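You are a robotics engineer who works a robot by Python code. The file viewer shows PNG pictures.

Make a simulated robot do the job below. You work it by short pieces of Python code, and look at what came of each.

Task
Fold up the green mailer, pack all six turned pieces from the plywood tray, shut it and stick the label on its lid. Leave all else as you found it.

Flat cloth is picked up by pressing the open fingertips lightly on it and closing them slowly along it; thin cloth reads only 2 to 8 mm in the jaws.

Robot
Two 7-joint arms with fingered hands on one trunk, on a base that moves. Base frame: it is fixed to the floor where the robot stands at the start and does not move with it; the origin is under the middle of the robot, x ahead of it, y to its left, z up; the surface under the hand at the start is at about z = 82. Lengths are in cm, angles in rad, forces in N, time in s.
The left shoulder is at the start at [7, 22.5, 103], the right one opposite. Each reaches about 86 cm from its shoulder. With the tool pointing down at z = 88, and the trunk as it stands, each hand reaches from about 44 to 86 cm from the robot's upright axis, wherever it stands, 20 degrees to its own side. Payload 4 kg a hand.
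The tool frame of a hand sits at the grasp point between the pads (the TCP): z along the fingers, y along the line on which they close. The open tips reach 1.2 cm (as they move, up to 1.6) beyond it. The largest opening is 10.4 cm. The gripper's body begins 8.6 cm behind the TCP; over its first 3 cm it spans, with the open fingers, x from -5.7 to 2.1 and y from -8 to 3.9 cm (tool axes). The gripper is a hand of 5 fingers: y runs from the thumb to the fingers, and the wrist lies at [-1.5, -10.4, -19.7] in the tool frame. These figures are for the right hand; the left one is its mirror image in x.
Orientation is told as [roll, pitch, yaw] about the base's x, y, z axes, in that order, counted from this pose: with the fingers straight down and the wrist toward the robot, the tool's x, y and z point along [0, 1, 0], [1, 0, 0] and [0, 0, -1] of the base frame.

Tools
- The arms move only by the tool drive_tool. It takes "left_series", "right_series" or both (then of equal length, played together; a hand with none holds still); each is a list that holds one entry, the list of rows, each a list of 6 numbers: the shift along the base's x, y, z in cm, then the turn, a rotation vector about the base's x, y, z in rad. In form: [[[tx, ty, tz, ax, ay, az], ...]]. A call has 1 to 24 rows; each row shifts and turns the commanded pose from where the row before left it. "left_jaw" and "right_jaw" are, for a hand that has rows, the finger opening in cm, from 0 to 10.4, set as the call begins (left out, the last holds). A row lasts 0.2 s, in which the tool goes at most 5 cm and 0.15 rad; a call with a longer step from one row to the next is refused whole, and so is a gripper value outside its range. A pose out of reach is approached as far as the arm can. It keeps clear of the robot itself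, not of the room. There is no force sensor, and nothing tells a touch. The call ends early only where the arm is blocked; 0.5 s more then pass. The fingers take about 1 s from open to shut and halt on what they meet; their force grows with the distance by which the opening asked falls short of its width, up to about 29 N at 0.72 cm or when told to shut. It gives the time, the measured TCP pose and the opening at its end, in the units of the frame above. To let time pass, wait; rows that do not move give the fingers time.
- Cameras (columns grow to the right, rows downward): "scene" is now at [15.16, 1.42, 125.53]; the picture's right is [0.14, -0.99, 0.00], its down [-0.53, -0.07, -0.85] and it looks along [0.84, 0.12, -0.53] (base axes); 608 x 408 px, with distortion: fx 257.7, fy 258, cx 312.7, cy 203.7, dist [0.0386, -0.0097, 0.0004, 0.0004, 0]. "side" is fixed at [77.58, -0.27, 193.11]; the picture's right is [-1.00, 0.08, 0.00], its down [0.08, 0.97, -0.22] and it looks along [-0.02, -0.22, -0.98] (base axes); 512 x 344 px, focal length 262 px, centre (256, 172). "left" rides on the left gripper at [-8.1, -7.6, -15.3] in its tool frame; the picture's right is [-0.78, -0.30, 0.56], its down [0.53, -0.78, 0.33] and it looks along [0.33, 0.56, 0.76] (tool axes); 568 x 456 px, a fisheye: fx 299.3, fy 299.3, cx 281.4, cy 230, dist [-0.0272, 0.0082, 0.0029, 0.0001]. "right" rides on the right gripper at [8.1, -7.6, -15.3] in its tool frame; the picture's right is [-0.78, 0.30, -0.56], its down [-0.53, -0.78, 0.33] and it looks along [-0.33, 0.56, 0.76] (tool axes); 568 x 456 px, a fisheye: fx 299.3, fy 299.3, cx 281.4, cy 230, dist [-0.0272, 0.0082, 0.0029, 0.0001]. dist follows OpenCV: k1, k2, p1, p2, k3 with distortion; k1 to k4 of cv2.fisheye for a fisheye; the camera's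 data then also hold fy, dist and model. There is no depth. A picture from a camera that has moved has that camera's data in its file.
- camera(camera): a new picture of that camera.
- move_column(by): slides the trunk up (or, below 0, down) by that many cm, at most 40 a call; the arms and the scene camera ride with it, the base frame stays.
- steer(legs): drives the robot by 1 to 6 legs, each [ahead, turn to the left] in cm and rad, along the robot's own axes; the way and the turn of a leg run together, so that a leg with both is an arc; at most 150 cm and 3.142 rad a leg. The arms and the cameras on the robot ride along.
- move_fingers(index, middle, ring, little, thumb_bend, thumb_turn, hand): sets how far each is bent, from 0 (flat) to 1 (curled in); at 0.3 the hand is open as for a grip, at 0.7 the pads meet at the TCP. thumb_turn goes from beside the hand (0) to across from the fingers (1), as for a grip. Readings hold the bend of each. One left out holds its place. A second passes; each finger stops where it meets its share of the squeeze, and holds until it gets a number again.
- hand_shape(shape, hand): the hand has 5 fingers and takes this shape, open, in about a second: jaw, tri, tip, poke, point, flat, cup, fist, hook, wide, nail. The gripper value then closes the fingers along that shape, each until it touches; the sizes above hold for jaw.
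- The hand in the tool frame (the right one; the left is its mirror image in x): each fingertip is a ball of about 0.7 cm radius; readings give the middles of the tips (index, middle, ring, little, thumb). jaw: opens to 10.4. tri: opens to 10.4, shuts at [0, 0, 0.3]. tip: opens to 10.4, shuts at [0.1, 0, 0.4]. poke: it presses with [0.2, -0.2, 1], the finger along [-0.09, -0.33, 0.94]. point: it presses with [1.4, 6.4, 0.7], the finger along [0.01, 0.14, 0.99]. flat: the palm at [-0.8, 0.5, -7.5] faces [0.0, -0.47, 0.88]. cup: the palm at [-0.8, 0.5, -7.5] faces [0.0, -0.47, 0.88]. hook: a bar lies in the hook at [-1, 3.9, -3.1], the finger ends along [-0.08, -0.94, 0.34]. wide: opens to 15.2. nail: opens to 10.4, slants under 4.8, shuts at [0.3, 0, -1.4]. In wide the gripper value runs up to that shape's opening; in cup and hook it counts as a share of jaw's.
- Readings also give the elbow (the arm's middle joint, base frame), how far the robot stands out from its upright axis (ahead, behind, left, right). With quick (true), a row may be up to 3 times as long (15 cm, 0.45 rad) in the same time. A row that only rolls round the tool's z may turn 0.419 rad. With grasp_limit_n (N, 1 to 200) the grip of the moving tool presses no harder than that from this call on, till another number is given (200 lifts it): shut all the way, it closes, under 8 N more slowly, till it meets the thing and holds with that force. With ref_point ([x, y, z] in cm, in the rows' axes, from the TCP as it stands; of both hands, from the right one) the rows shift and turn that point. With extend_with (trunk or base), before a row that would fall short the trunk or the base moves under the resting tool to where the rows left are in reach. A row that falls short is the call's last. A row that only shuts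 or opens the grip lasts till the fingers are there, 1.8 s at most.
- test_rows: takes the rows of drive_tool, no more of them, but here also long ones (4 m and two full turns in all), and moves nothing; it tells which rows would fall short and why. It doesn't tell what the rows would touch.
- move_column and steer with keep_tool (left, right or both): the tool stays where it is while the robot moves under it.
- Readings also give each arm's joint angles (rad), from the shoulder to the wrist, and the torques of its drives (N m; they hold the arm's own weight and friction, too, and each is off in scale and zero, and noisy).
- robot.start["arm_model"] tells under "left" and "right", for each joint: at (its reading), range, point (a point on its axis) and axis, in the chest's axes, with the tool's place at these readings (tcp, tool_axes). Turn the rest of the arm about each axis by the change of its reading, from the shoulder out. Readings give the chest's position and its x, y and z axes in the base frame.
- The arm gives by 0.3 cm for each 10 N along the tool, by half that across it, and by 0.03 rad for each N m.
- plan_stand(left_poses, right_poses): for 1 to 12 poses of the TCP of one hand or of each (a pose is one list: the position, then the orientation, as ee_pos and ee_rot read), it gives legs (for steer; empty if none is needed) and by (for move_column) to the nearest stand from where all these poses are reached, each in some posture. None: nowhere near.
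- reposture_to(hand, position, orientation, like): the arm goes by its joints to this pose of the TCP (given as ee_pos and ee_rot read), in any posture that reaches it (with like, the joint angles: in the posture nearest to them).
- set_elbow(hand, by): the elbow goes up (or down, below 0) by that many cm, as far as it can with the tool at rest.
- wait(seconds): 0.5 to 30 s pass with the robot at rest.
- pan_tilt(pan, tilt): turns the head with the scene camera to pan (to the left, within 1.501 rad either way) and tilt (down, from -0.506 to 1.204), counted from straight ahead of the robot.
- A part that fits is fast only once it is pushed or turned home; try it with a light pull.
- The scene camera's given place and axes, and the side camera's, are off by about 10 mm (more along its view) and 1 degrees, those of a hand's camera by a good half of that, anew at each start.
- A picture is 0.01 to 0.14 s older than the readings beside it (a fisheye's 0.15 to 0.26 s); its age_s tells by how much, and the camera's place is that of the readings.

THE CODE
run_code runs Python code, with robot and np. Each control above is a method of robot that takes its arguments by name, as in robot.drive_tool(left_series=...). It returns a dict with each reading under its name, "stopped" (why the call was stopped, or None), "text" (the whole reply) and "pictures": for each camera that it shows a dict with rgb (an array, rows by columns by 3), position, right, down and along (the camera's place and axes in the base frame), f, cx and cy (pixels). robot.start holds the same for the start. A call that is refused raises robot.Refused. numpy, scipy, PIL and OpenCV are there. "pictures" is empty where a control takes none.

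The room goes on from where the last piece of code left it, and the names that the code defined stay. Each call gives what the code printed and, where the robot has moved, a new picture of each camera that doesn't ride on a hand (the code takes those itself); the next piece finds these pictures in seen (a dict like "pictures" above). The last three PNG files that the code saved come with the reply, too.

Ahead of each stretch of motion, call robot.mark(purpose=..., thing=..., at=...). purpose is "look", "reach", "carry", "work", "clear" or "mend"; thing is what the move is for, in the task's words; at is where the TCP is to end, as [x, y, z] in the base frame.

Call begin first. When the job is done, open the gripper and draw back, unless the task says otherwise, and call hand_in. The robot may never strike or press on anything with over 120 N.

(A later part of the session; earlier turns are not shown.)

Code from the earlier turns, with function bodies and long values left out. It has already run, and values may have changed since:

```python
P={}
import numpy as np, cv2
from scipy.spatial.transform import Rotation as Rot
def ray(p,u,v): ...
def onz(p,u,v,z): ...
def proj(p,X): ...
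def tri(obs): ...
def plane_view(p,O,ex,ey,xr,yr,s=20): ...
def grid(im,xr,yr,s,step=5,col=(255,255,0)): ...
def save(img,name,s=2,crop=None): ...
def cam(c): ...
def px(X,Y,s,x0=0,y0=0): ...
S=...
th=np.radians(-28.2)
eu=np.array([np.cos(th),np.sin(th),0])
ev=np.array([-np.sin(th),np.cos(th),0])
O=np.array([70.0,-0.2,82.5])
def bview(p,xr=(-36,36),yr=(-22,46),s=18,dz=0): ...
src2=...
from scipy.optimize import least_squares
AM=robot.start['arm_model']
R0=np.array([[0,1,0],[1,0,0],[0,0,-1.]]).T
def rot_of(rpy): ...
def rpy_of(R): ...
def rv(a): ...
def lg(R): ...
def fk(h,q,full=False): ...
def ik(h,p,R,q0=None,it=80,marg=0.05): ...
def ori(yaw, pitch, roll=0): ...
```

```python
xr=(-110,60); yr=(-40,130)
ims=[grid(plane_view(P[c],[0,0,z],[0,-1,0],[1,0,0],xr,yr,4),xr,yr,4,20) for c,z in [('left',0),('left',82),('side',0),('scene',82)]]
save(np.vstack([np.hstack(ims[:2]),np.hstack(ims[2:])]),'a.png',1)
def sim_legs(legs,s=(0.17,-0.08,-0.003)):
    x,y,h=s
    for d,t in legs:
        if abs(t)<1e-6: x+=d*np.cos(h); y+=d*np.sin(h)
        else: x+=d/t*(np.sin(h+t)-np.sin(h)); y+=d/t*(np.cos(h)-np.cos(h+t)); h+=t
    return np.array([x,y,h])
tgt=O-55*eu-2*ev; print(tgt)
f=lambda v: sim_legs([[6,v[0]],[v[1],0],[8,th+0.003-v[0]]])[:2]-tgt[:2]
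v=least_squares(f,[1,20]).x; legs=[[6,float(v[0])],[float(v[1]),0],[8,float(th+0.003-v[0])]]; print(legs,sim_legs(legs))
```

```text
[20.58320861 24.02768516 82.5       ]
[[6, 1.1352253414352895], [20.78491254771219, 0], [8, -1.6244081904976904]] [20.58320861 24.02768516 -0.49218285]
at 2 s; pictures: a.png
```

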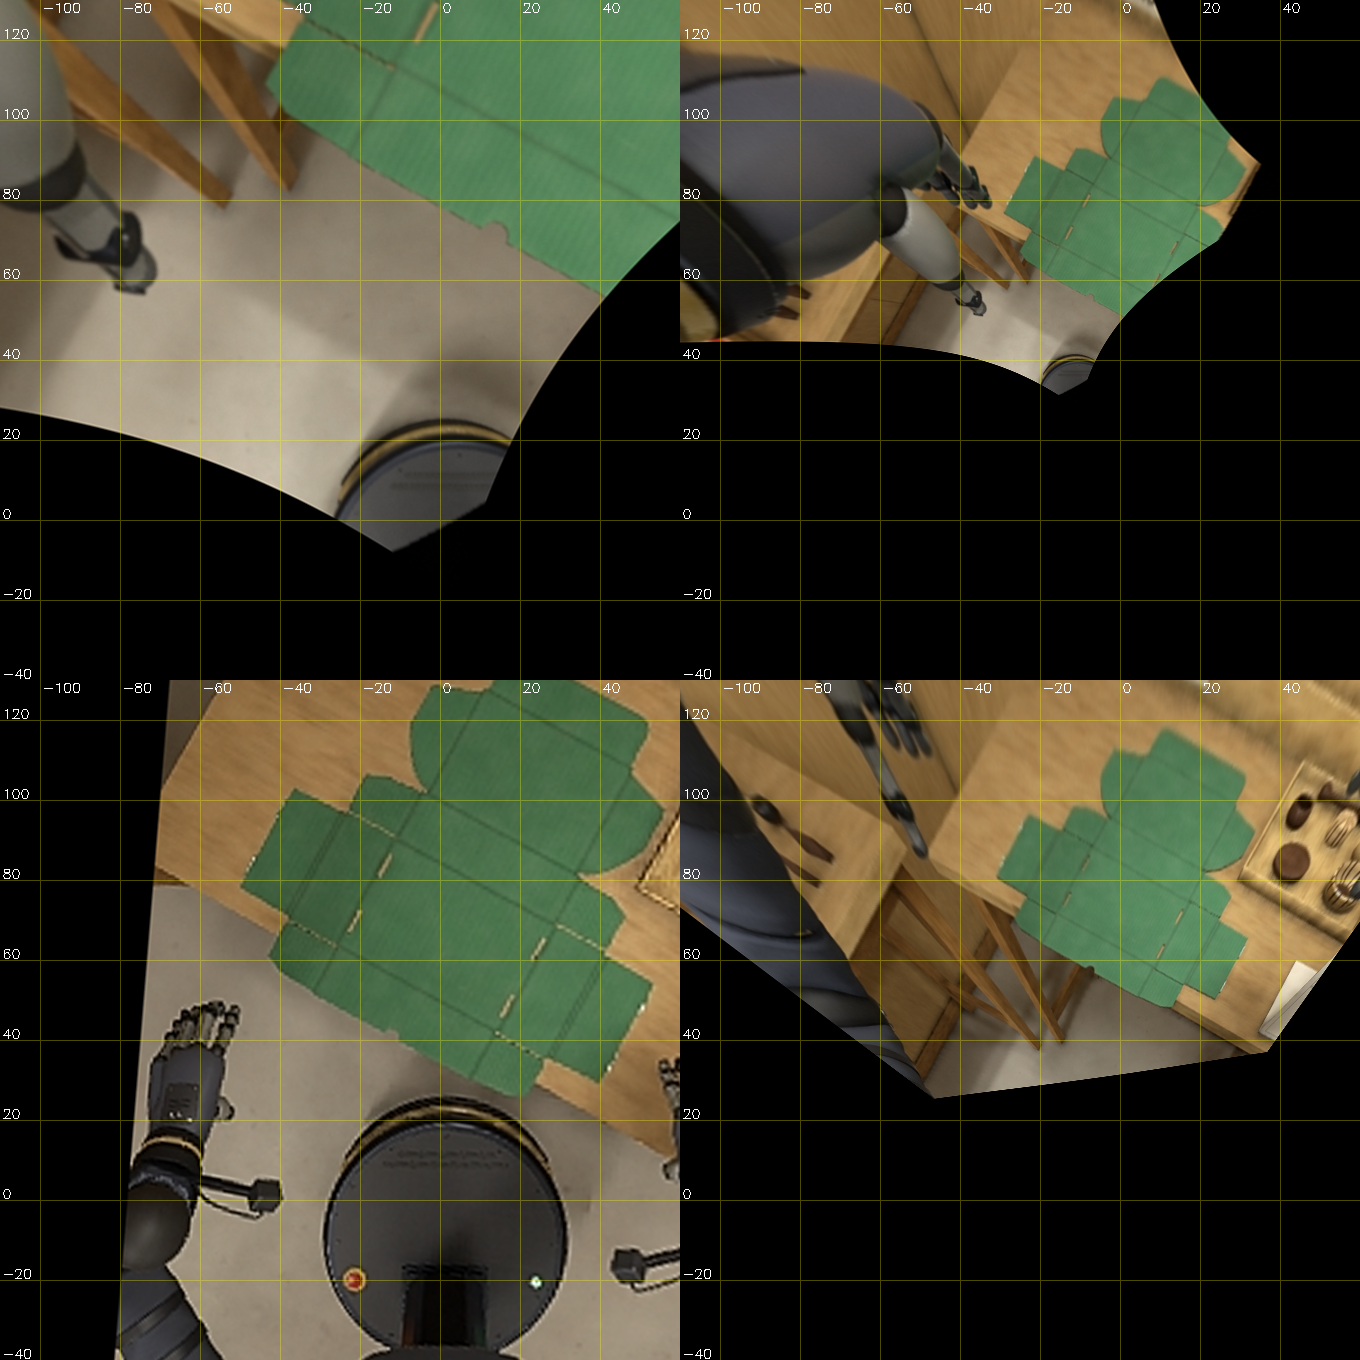

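```python
LOG=[]   # all pictures for calibration
def snap(tag,cs=('scene','side','left','right')):
    out={}
    for c in cs:
        r=robot.camera(camera=c); p=dict(r['pictures'][c]); p['name']=c; p['tag']=tag
        p['st']={k:v for k,v in r.items() if k not in('pictures','text')}
        out[c]=p; LOG.append(p)
    return out
S0=snap('s0')
robot.mark(purpose='reach',thing='green mailer',at=[77,19.5,120])
r=robot.move_column(by=17)
S1=snap('s1')
r=robot.steer(legs=legs); print(r['text'])
S2=snap('s2')
print(S2['left']['st'].keys())
save(S1['scene'],'a.png',2.5)
save(np.hstack([S2['left']['rgb'],S2['right']['rgb']]),'hands.png',1.5)
save(S2['scene'],'b.png',2.5)
```

```text
clock: 12.9
left_ee_pos: [81.65, 18.9, 119.95]
left_ee_rot: [-0.001, 0.001, -0.502]
left_width: 10.35
left_shape: jaw
left_bend: [0.3, 0.3, 0.3, 0.3, 0.3, 0.97]
left_fingertips: [[-0.64, 5.75, 0.29], [1.14, 5.87, 0.41], [2.76, 6.05, 0.05], [4.34, 5.67, -1.92], [0.02, -5.94, 0.17]]
left_joint angles: [1.339, 0.646, -0.536, 1.761, 0.927, -2.011, 0.604]
left_joint torques: [14.75, 1.48, 5.21, 0.86, -0.35, 0.79, 0.01]
left_elbow: [70.09, 44.12, 115.36]
right_ee_pos: [52.34, -23.07, 121.05]
right_ee_rot: [-0.001, 0.001, -0.501]
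right_width: 10.39
right_shape: jaw
right_bend: [0.3, 0.3, 0.3, 0.3, 0.3, 0.97]
right_fingertips: [[0.56, 5.81, 0.35], [-1.2, 5.84, 0.37], [-2.77, 5.89, -0.08], [-4.26, 5.66, -1.92], [0.07, -5.88, 0.16]]
right_joint angles: [1.419, 0.815, -0.618, 1.932, 1.157, -2.009, 0.768]
right_joint torques: [14.81, -1.2, 5.03, -0.41, -0.55, 0.66, 0.02]
right_elbow: [24.72, -30.95, 117.83]
trunk travel left (down, up): [-69.3, 24.7]
robot x, y, heading: [20.24, 23.9, -0.502]
stands out: [64.0, 27.0, 49.6, 53.8]
chest position: [20.24, 23.88, 119.78]
chest axes: [[0.8766, -0.4811, -0.0002], [0.4811, 0.8766, -0.0002], [0.0003, 0.0001, 1.0]]
head pan, tilt: [-0.948, 0.501]
dict_keys(['stopped', 'taken'])
at 13 s; pictures: scene, side, a.png, hands.png, b.png
```

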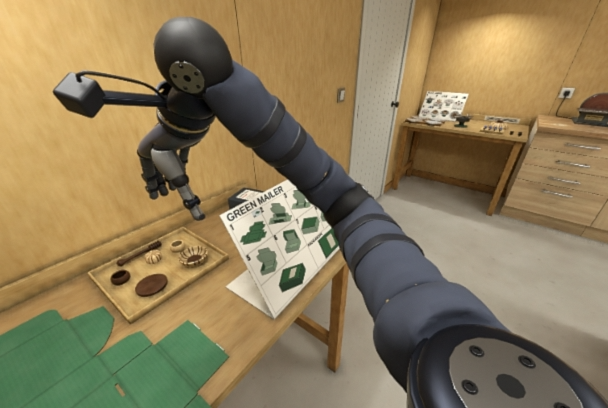

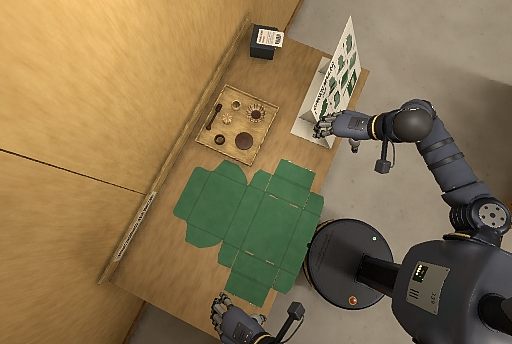

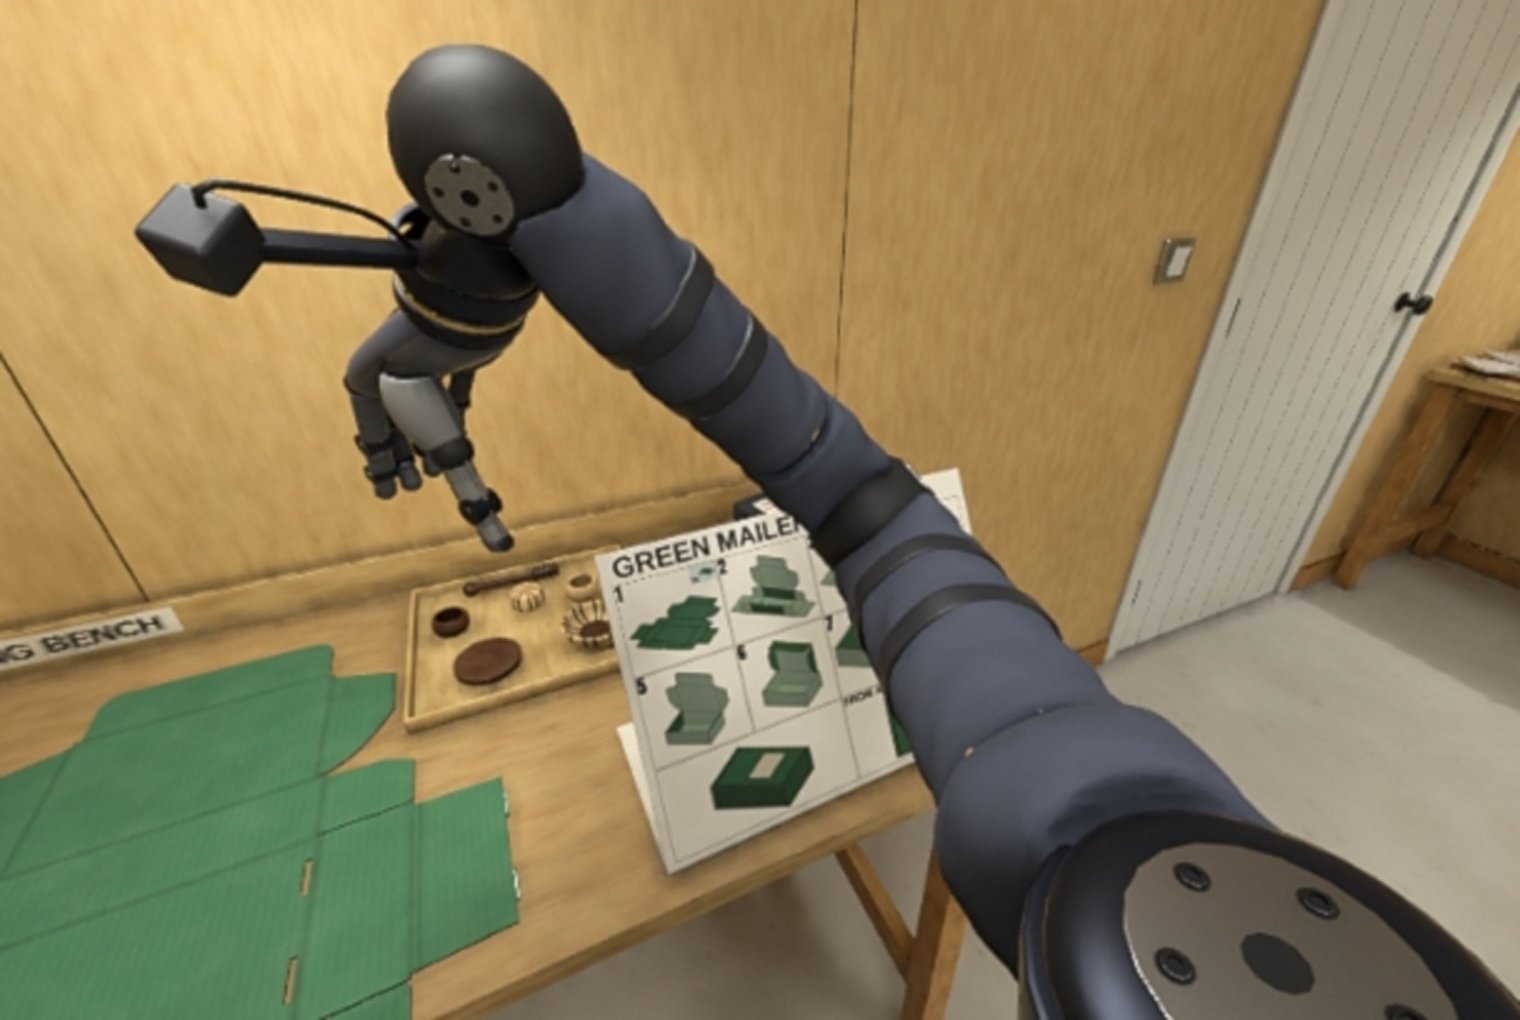

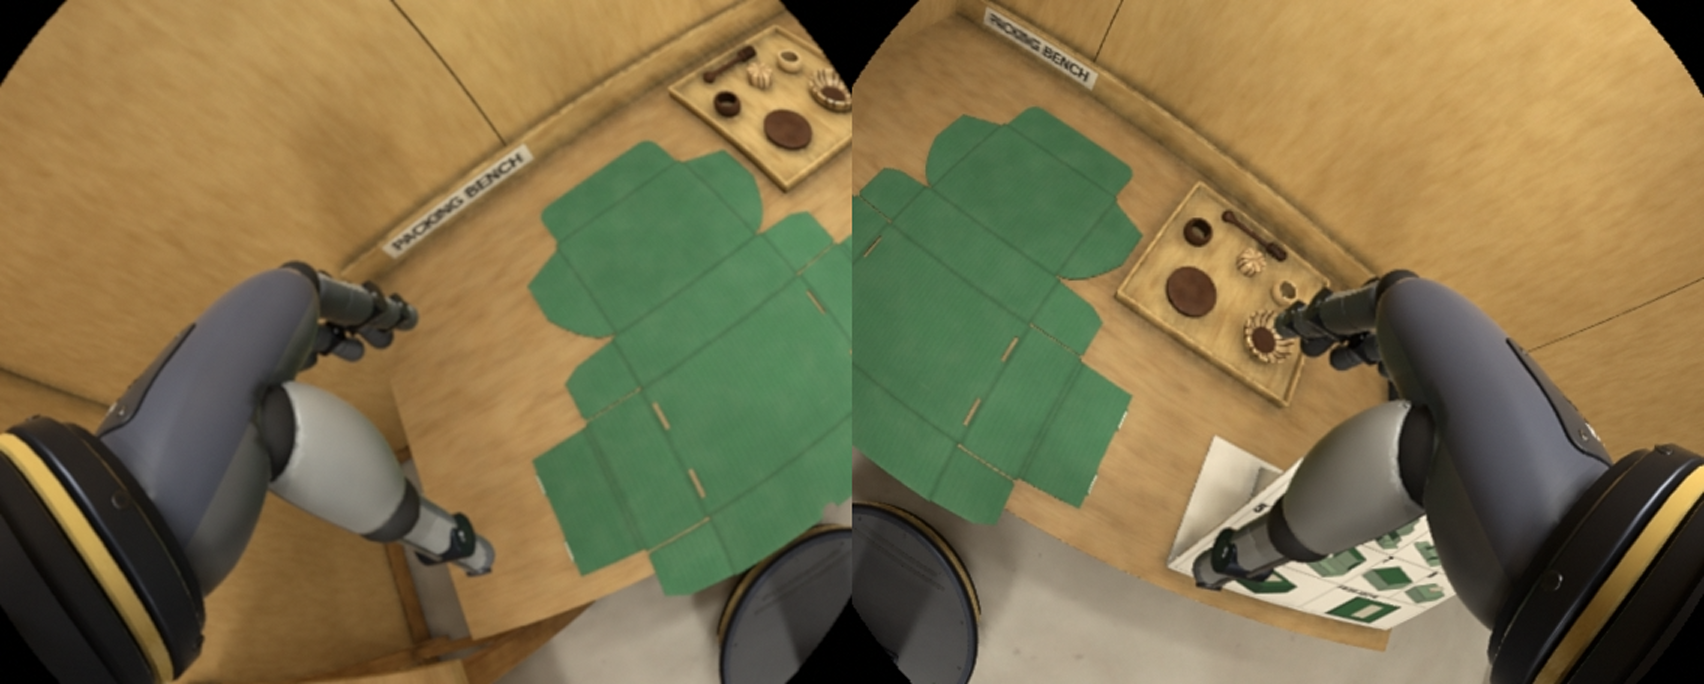

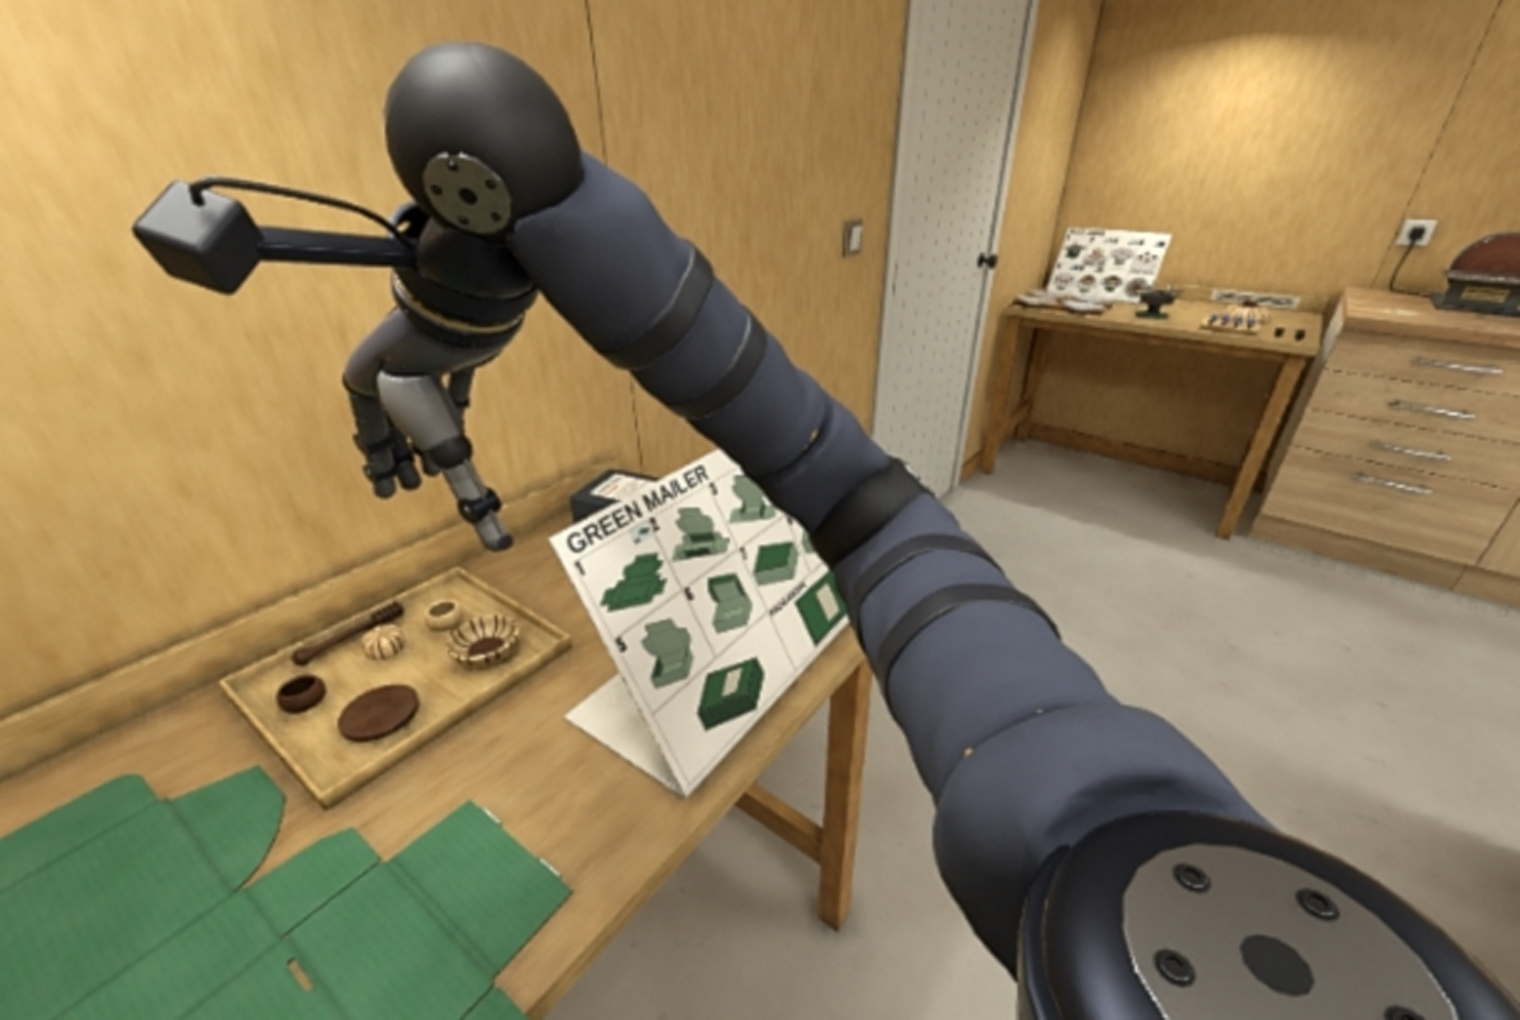

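```python
print(S2['left']['st'])
def cardview(p):
    TL=np.array([55.3,-39.8,110.3]); ex=np.array([35.2,-77.1,110.2])-TL; ex/=np.linalg.norm(ex)
    BL=onz(P['scene2'],*px(652,745,2.5),82.3); ey=TL-BL; ey-=ex*(ey@ex); ey/=np.linalg.norm(ey)
    return plane_view(p,TL,ex,ey,(-2,45),(-34,2),18)
ims=[cardview(p) for p in (P['scene2'],S1['scene'],S2['scene'],S1['right'])]
save(np.vstack([np.hstack(ims[:2]),np.hstack(ims[2:])]),'a.png',1)
robot.mark(purpose='look',thing='green mailer',at=[52.3,-23.1,121])
ST=robot.pan_tilt(pan=0.0,tilt=0.9)
S3=snap('s3')
save(S3['scene'],'b.png',2.5)
save(np.hstack([S1['left']['rgb'],S1['right']['rgb']]),'hands.png',1.5)
```

```text
{'stopped': None, 'taken': ''}
at 15 s; pictures: scene, side, a.png, b.png, hands.png
```

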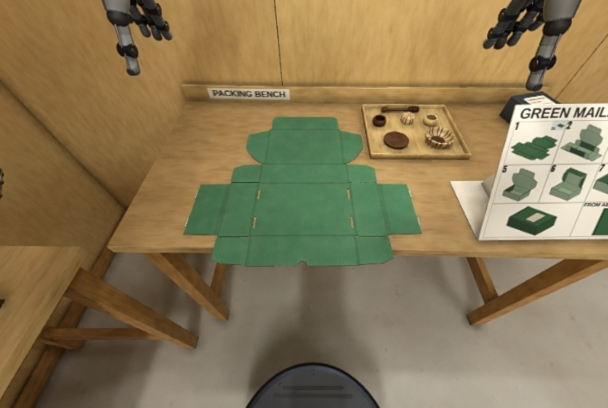

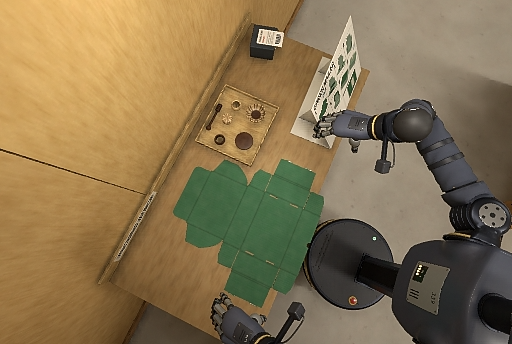

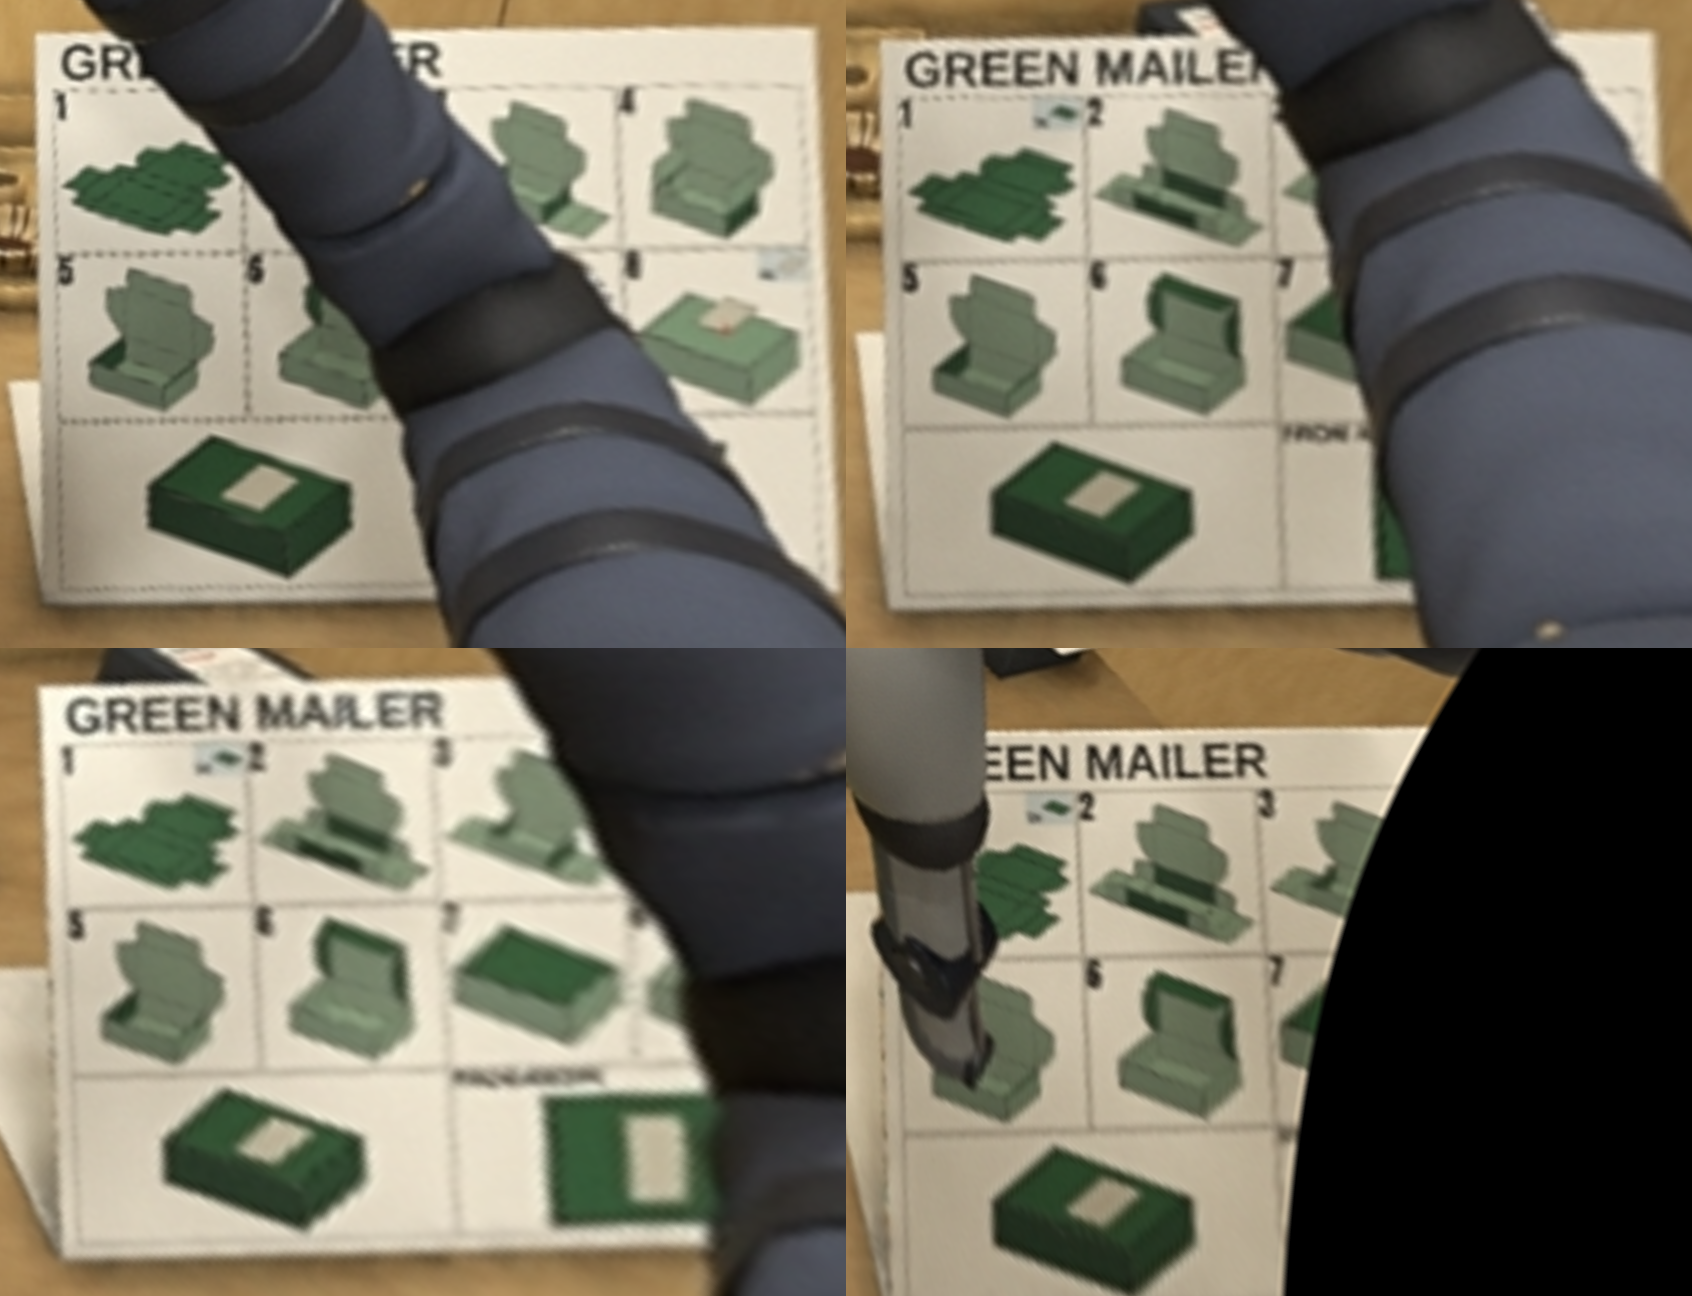

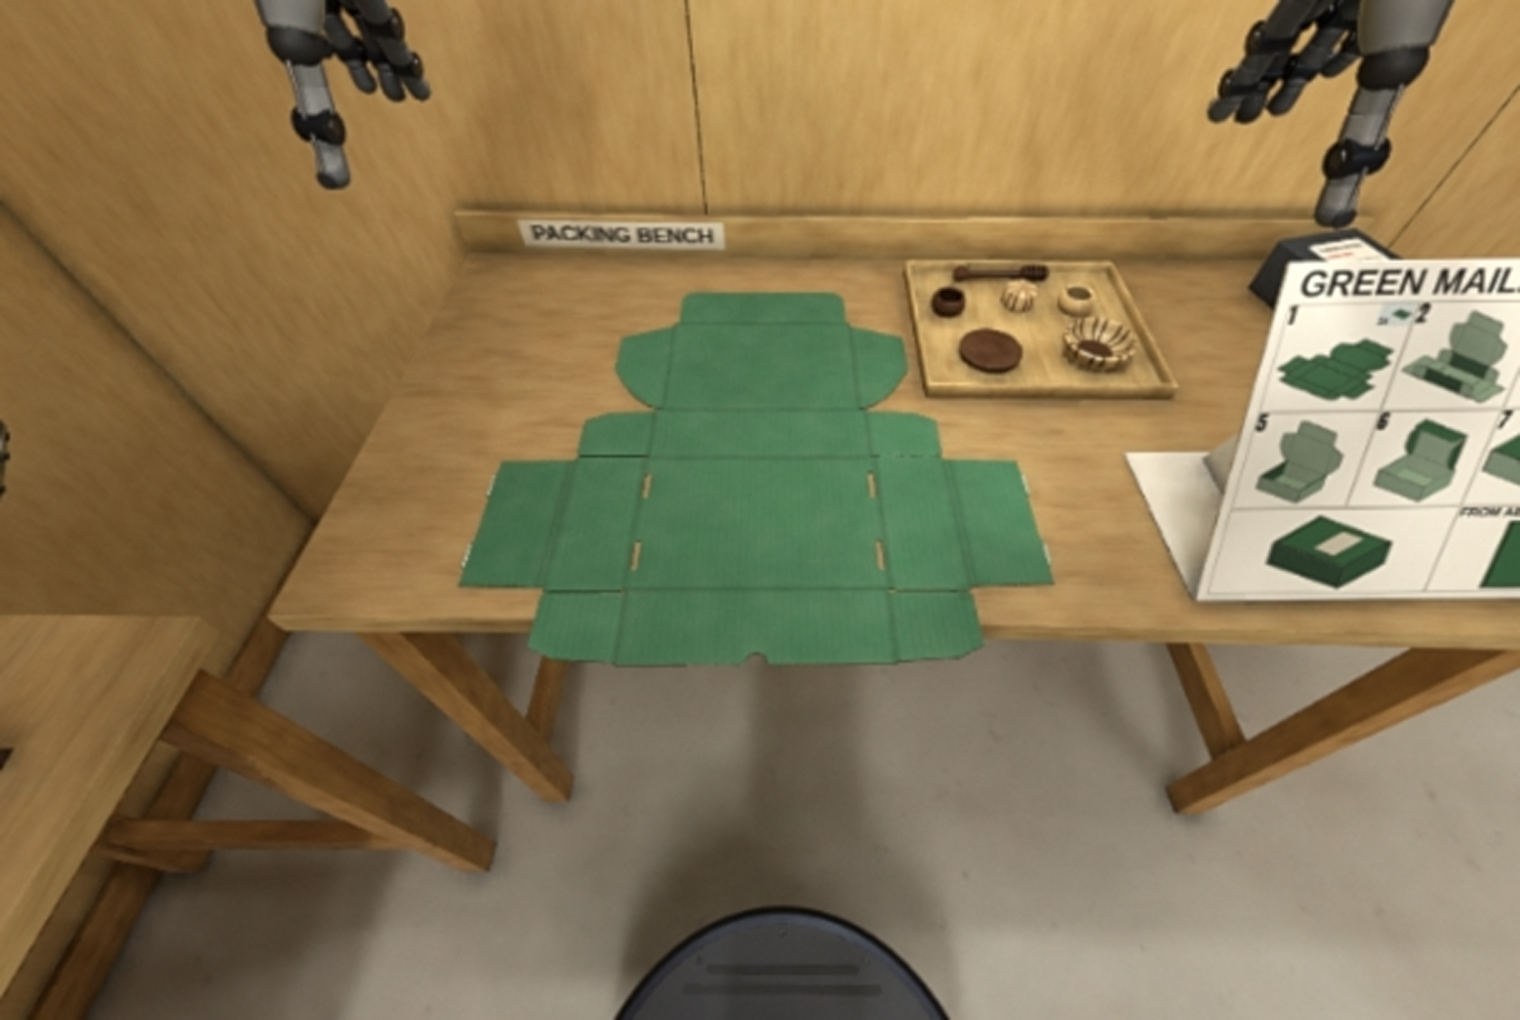

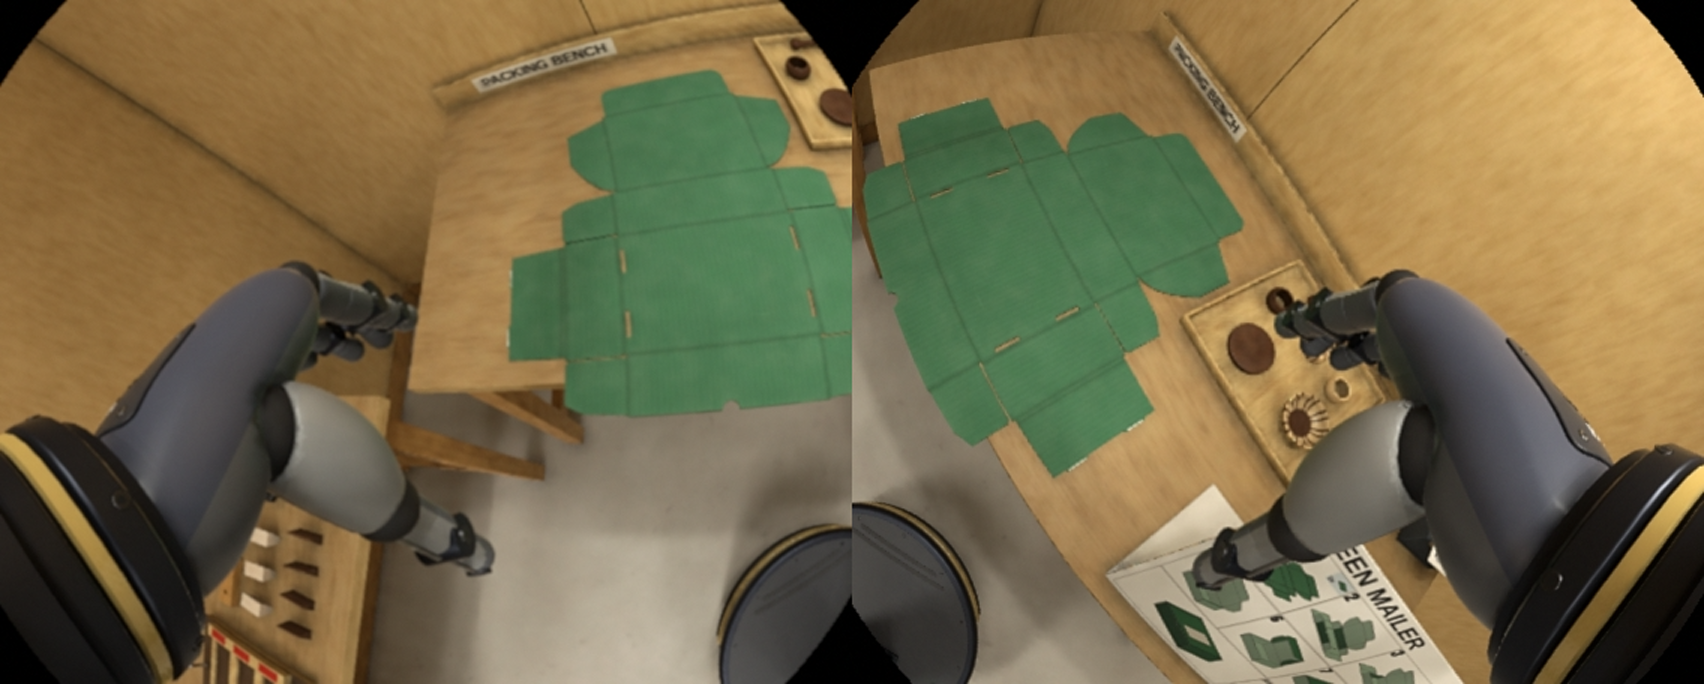

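```python
src3='''
from scipy.ndimage import map_coordinates
DIM=dict(a=13.0,b=8.6,H=7.7,sp=0.75,Hi=7.55,bi0=8.3,bi1=8.0,aw=12.7,Le=8.1,e0=0.25,e1=7.15,Hb=7.75,al=11.85,Ll=16.85,Ld=6.9,Lt=7.2,at=11.5,sx=12.35,sw=0.28,s0=2.8,s1=6.3,Hf=7.7)
ANG0=dict(f=0,b=0,l=0,t=0,efR=0,efL=0,ebR=0,ebL=0,oR=0,oL=0,sR=0,sL=0,iR=0,iL=0,dR=0,dL=0)
def T4(R=None,t=(0,0,0)):
    M=np.eye(4); M[:3,3]=t
    if R is not None: M[:3,:3]=R
    return M
def Rx(d): return rv([np.radians(d),0,0])
def Ry(d): return rv([0,np.radians(d),0])
def Rz(d): return rv([0,0,np.radians(d)])
def panels(A,D=None):
    # box frame: X right, U ahead, Z up; origin base centre on its upper face. name -> (T, polygon)
    D=D or DIM; d=type('d',(),D); A={**ANG0,**A}; Pn={}
    Pn['base']=(np.eye(4),[(-d.a,-d.b),(d.a,-d.b),(d.a,d.b),(-d.a,d.b)])
    Tf=T4(Rx(-A['f']),(0,-d.b,0)); Pn['f']=(Tf,[(-d.aw,0),(d.aw,0),(d.aw,-d.Hf),(-d.aw,-d.Hf)])
    Tb=T4(Rx(A['b']),(0,d.b,0)); Pn['b']=(Tb,[(-d.aw,0),(d.aw,0),(d.aw,d.Hb),(-d.aw,d.Hb)])
    Tl=Tb@T4(Rx(A['l']),(0,d.Hb,0)); Pn['l']=(Tl,[(-d.al,0),(d.al,0),(d.al,d.Ll),(-d.al,d.Ll)])
    Tt=Tl@T4(Rx(A['t']),(0,d.Ll,0)); Pn['t']=(Tt,[(-d.at,0),(d.at,0),(d.at,d.Lt-1.6),(d.at-.45,d.Lt-.45),(d.at-1.6,d.Lt),(-d.at+1.6,d.Lt),(-d.at+.45,d.Lt-.45),(-d.at,d.Lt-1.6)])
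    for S,s in (('R',1),('L',-1)):
        m=lambda pts:[(s*x,y) for x,y in pts]
        ear=[(0,d.e0),(d.Le,d.e0),(d.Le,d.e1-1.15),(d.Le-2.3,d.e1),(0,d.e1+0.35)]
        Pn['ef'+S]=(Tf@T4(Ry(-s*A['ef'+S]),(s*d.aw,0,0)),m([(x,-y) for x,y in ear]))
        Pn['eb'+S]=(Tb@T4(Ry(-s*A['eb'+S]),(s*d.aw,0,0)),m(ear))
        To=T4(Ry(-s*A['o'+S]),(s*d.a,0,0)); Pn['o'+S]=(To,m([(0,-d.b),(d.H,-d.b),(d.H,d.b),(0,d.b)]))
        Ts=To@T4(Ry(-s*A['s'+S]),(s*d.H,0,0)); Pn['s'+S]=(Ts,m([(0,-d.bi0),(d.sp,-d.bi0),(d.sp,d.bi0),(0,d.bi0)]))
        Ti=Ts@T4(Ry(-s*A['i'+S]),(s*d.sp,0,0)); Pn['i'+S]=(Ti,m([(0,-d.bi0),(d.Hi,-d.bi1),(d.Hi,d.bi1),(0,d.bi0)]))
        Pn['d'+S]=(Tl@T4(Ry(-s*A['d'+S]),(s*d.al,0,0)),m([(0,0.1),(1.6,0.5),(3.4,1.8),(5.3,4.2),(d.Ld,7.2),(d.Ld,13.7),(0,16.0)]))
    return Pn
def boxT(x,y,z,yaw):   # yaw = direction of U in the base frame
    return T4(rv([0,0,yaw-np.pi/2]),(x,y,z))
def tp(T,p): 
    p=np.asarray(p,float)
    if p.shape[-1]==2: p=np.concatenate([p,np.zeros(p.shape[:-1]+(1,))],-1)
    return p@T[:3,:3].T+T[:3,3]
def corr(p,c):
    q=dict(p); C=np.array([p['right'],p['down'],p['along']]).T
    u,_,vt=np.linalg.svd(C); C=u@vt
    q['position']=np.array(p['position'])+C@np.array(c[:3]); C=C@rv(np.array(c[3:6]))
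    q['right'],q['down'],q['along']=C.T
    if len(c)>6: q['f']=p['f']*(1+c[6]); q['fy']=p.get('fy',p['f'])*(1+c[6])
    return q
def overlay(p,TB,A,s=3,crop=None,only=None,col=(255,0,255),extra=None):
    im=cv2.resize(np.ascontiguousarray(p['rgb']),None,fx=s,fy=s,interpolation=cv2.INTER_CUBIC)
    if TB is not None:
      for n,(T,poly) in panels(A).items():
        if only and n not in only: continue
        q=np.array(poly+poly[:1],float); pts=np.vstack([np.linspace(q[i],q[i+1],8) for i in range(len(poly))])
        uv=(proj(p,tp(TB@T,pts))+.5)*s-.5
        cv2.polylines(im,[np.clip(np.round(uv*8),-1e5,1e5).astype(np.int32)],False,col,1,cv2.LINE_AA,3)
    if extra is not None:
        for X in extra:
            uv=(proj(p,X)+.5)*s-.5; d=np.linalg.norm(np.array(X)-p['position'])
            cv2.circle(im,tuple(int(np.clip(round(v),-1e4,1e4)) for v in uv),max(2,int(0.7/d*p['f']*s)),(0,255,255),1,cv2.LINE_AA)
    if crop is not None:
        x0,y0,x1,y1=[int(v*s) for v in crop]; im=im[y0:y1,x0:x1]
    return im
def green(p):
    r=p['rgb'].astype(float); return (r[...,1]-r[...,0])/(r.sum(-1)/3+10)
'''
open('util3.py','w').write(src3); exec(src3)
def flat_samples(D):
    d=type('d',(),D); E=[]
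    def seg(n,a,b,nrm,k):
        for t in np.linspace(0,1,k): E.append((n,np.array(a)*(1-t)+np.array(b)*t,np.array(nrm,float)))
    seg('f',(-11,-d.Hf),(-2.5,-d.Hf),(0,-1),6); seg('f',(2.5,-d.Hf),(11,-d.Hf),(0,-1),6)
    seg('t',(-8.5,d.Lt),(8.5,d.Lt),(0,1),10)
    for S,s in (('R',1),('L',-1)):
        seg('t',(s*d.at,1.8),(s*d.at,4.8),(s,0),3)
        seg('d'+S,(s*d.Ld,8.6),(s*d.Ld,12.6),(s,0),4)
        seg('ef'+S,(s*d.Le,-1.2),(s*d.Le,-2.3),(s,0),3); seg('eb'+S,(s*d.Le,1.6),(s*d.Le,4.8),(s,0),4)
        seg('i'+S,(s*d.Hi,-1.6),(s*d.Hi,1.6),(s,0),5)
        for g in (1,-1):
            f=lambda x:g*(d.bi0+(d.bi1-d.bi0)*x/d.Hi)
            seg('i'+S,(s*1.2,f(1.2)),(s*6.4,f(6.4)),(0,g),6)
        f=lambda x:d.e1+0.35*(1-x/(d.Le-2.3))
        seg('eb'+S,(s*3.2,f(3.2)),(s*5,f(5)),(0,1),3); seg('ef'+S,(s*1,-f(1)),(s*5,-f(5)),(0,-1),4)
    return E
CAL={c:np.zeros(7) for c in ('scene','side','left','right')}
TB=boxT(69.6,0.1,82.5,np.radians(-28.2))
imgs=[p for p in LOG if not(p['tag']=='s3' and p['name']!='scene') and not (p['name']=='side' and p['tag']=='s1')]
print([(p['tag'],p['name']) for p in imgs])
save(np.hstack([overlay(S3['scene'],TB,{},3,(160,100,450,280)),overlay(S2['left'],TB,{},2,(330,90,568,360)),overlay(S2['right'],TB,{},2,(0,70,230,340))]),'a.png',1)
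```

```text
[('s0', 'scene'), ('s0', 'side'), ('s0', 'left'), ('s0', 'right'), ('s1', 'scene'), ('s1', 'left'), ('s1', 'right'), ('s2', 'scene'), ('s2', 'side'), ('s2', 'left'), ('s2', 'right'), ('s3', 'scene')]
at 15 s; pictures: a.png
```

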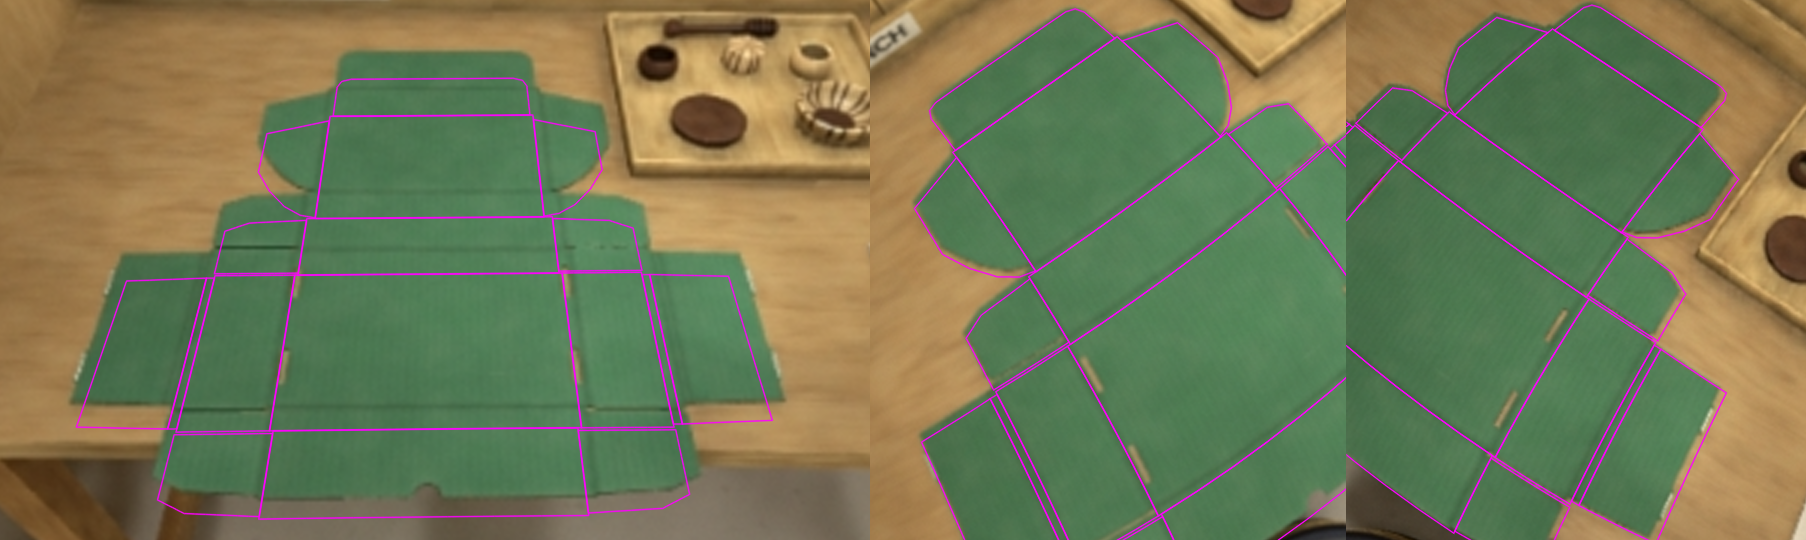

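```python
def find_edges(p,pc,TB,A,D,rng):
    G=green(p); out=[]; Pn=panels(A,D); L=p['rgb'].astype(float)[...,1]
    for k,(n,pt,nr) in enumerate(flat_samples(D)):
        T=TB@Pn[n][0]; X=tp(T,pt); uv=proj(pc,X)
        if not(8<uv[0]<G.shape[1]-8 and 8<uv[1]<G.shape[0]-8): continue
        tg=proj(pc,tp(T,pt+0.2*np.array([-nr[1],nr[0]])))-uv; tg/=np.linalg.norm(tg); nn=np.array([-tg[1],tg[0]])
        if nn@(proj(pc,tp(T,pt+0.2*nr))-uv)<0: nn=-nn
        s=np.arange(-rng-2,rng+2.01,0.25); pr=0
        for o in(-1,0,1):
            q=uv+s[:,None]*nn+o*tg; pr=pr+map_coordinates(G,[q[:,1],q[:,0]],order=1)/3
        a,b=pr[:4].mean(),pr[-4:].mean()
        if a<0.3 or b>0.05: continue
        rr=0
        for o in(-1,0,1):
            q=uv+s[:,None]*nn+o*tg; rr=rr+map_coordinates(p['rgb'][...,0].astype(float),[q[:,1],q[:,0]],order=1)/3
        ra,rb=rr[:4].mean(),rr[-4:].mean()
        if rb-ra<45: continue
        m=(ra+rb)/2; i=np.where((rr[:-1]<m)&(rr[1:]>=m))[0]
        if len(i)!=1: continue
        i=i[0]; t=s[i]+0.25*(m-rr[i])/(rr[i+1]-rr[i]); out.append((k,uv+t*nn,nn))
    return out
dk=['Hf','Lt','at','Ld','Le','Hi','bi0','bi1','e1']; ak=['f','b','l','oR','oL','efR','efL','ebR','ebL','dR','dL']
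cn=['scene','side','left','right']
def unpack(v):
    C={c:v[7*i:7*i+7] for i,c in enumerate(cn)}; b=v[28:32]; D=dict(DIM); D.update({k:DIM[k]+v[32+i] for i,k in enumerate(dk)})
    A={k:v[41+i] for i,k in enumerate(ak)}; return C,boxT(*b),D,A,v[52:55],v[55:59]
def camfix(p,C,odo):
    q=corr(p,C[p['name']])
    if p['tag'] in('s0','s1') and p['name']!='side':
        R=rv([0,0,odo[2]]); q['position']=R@q['position']+[odo[0],odo[1],0]
        for k in('right','down','along'): q[k]=R@q[k]
    return q
v=np.zeros(59); v[28:32]=[69.6,0.1,82.5,np.radians(-28.2)]; v[3]=-0.033; v[10]=0.012
sig=np.r_[[.8,.8,1.2,.02,.02,.02,.004]*2,[.5,.5,.5,.01,.01,.01,.003]*2,[9,9,9,1],[.5]*9,[3]*11,[.25,.25,.004],[.5]*4]
v0=v.copy(); v0[3]=0; v0[10]=0
for it,rng in enumerate([8,6,4,2.5,2,2]):
    C,TB,D,A,odo,bias=unpack(v)
    E=[find_edges(p,camfix(p,C,odo),TB,A,D,rng) for p in imgs]
    def res(v):
        C,TB,D,A,odo,bias=unpack(v); Pn=panels(A,D); X=np.array([tp(TB@Pn[n][0],pt) for n,pt,nr in flat_samples(D)]); r=[]
        for p,e in zip(imgs,E):
            if not e: continue
            k=[x[0] for x in e]; uv=proj(camfix(p,C,odo),X[k]); r.append((((uv-np.array([x[1] for x in e]))*np.array([x[2] for x in e])).sum(1)+bias[cn.index(p['name'])])/0.6)
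        return np.r_[np.concatenate(r),(v-v0)/sig]
    so=least_squares(res,v,loss='soft_l1',x_scale=sig); v=so.x
    print(it,[len(e) for e in E],(np.std(so.fun[:-59])*0.6).round(2))
C,TB,D,A,odo,bias=unpack(v); np.set_printoptions(precision=3,suppress=True,linewidth=150)
print(C,v[28:32],{k:round(D[k],2) for k in dk},{k:round(a,1) for k,a in A.items()},odo,bias,sep='\n')
print('sd',np.sqrt(np.diag(np.linalg.inv(so.jac.T@so.jac)))[28:52])
def tips(st,h): return np.array(st[h+'_ee_pos'])+np.array(st[h+'_fingertips'])@rot_of(st[h+'_ee_rot']).T
ex=list(tips(ST,'left'))+list(tips(ST,'right'))
f=lambda p:camfix(p,C,odo)
save(overlay(f(S3['scene']),TB,A,3,(60,0,608,280),extra=ex),'a.png',1)
save(np.hstack([overlay(f(S2['left']),TB,A,2.5,(200,80,568,420),extra=ex),overlay(f(S2['right']),TB,A,2.5,(0,70,368,410),extra=ex)]),'b.png',1)
```

```text
0 [36, 65, 43, 86, 38, 69, 93, 26, 63, 54, 58, 77] 0.42
1 [40, 86, 42, 85, 44, 70, 93, 32, 80, 54, 57, 81] 0.26
2 [41, 86, 41, 84, 46, 71, 91, 36, 80, 54, 57, 78] 0.23
3 [43, 86, 42, 83, 46, 74, 91, 36, 80, 58, 57, 80] 0.23
4 [43, 86, 44, 81, 46, 73, 91, 36, 80, 58, 57, 78] 0.22
5 [43, 86, 45, 82, 46, 73, 91, 36, 80, 58, 57, 78] 0.22
{'scene': array([-0.631,  0.7  ,  2.042, -0.017,  0.001, -0.008, -0.001]), 'side': array([ 0.719,  0.298,  1.271, -0.009,  0.003, -0.009,  0.001]), 'left': array([ 0.062, -0.244, -0.355, -0.013, -0.005, -0.003, -0.001]), 'right': array([ 0.346, -0.538,  0.21 , -0.008,  0.003, -0.007, -0.   ])}
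[70.034  0.065 82.219 -0.49 ]
{'Hf': np.float64(7.8), 'Lt': np.float64(7.29), 'at': np.float64(11.47), 'Ld': np.float64(6.94), 'Le': np.float64(8.24), 'Hi': np.float64(7.6), 'bi0': np.float64(8.38), 'bi1': np.float64(8.12), 'e1': np.float64(7.22)}
{'f': np.float64(0.2), 'b': np.float64(0.7), 'l': np.float64(-0.7), 'oR': np.float64(0.2), 'oL': np.float64(0.3), 'efR': np.float64(-0.3), 'efL': np.float64(0.2), 'ebR': np.float64(0.4), 'ebL': np.float64(0.4), 'dR': np.float64(-1.8), 'dL': np.float64(0.2)}
[0.188 0.043 0.   ]
[ 0.24  -0.108 -0.073 -0.163]
sd [0.168 0.259 0.393 0.003 0.057 0.112 0.052 0.056 0.052 0.062 0.047 0.046 0.052 1.348 0.709 0.823 0.52  0.494 1.139 0.946 0.892 0.884 0.874 0.801]
at 15 s; pictures: a.png, b.png
```

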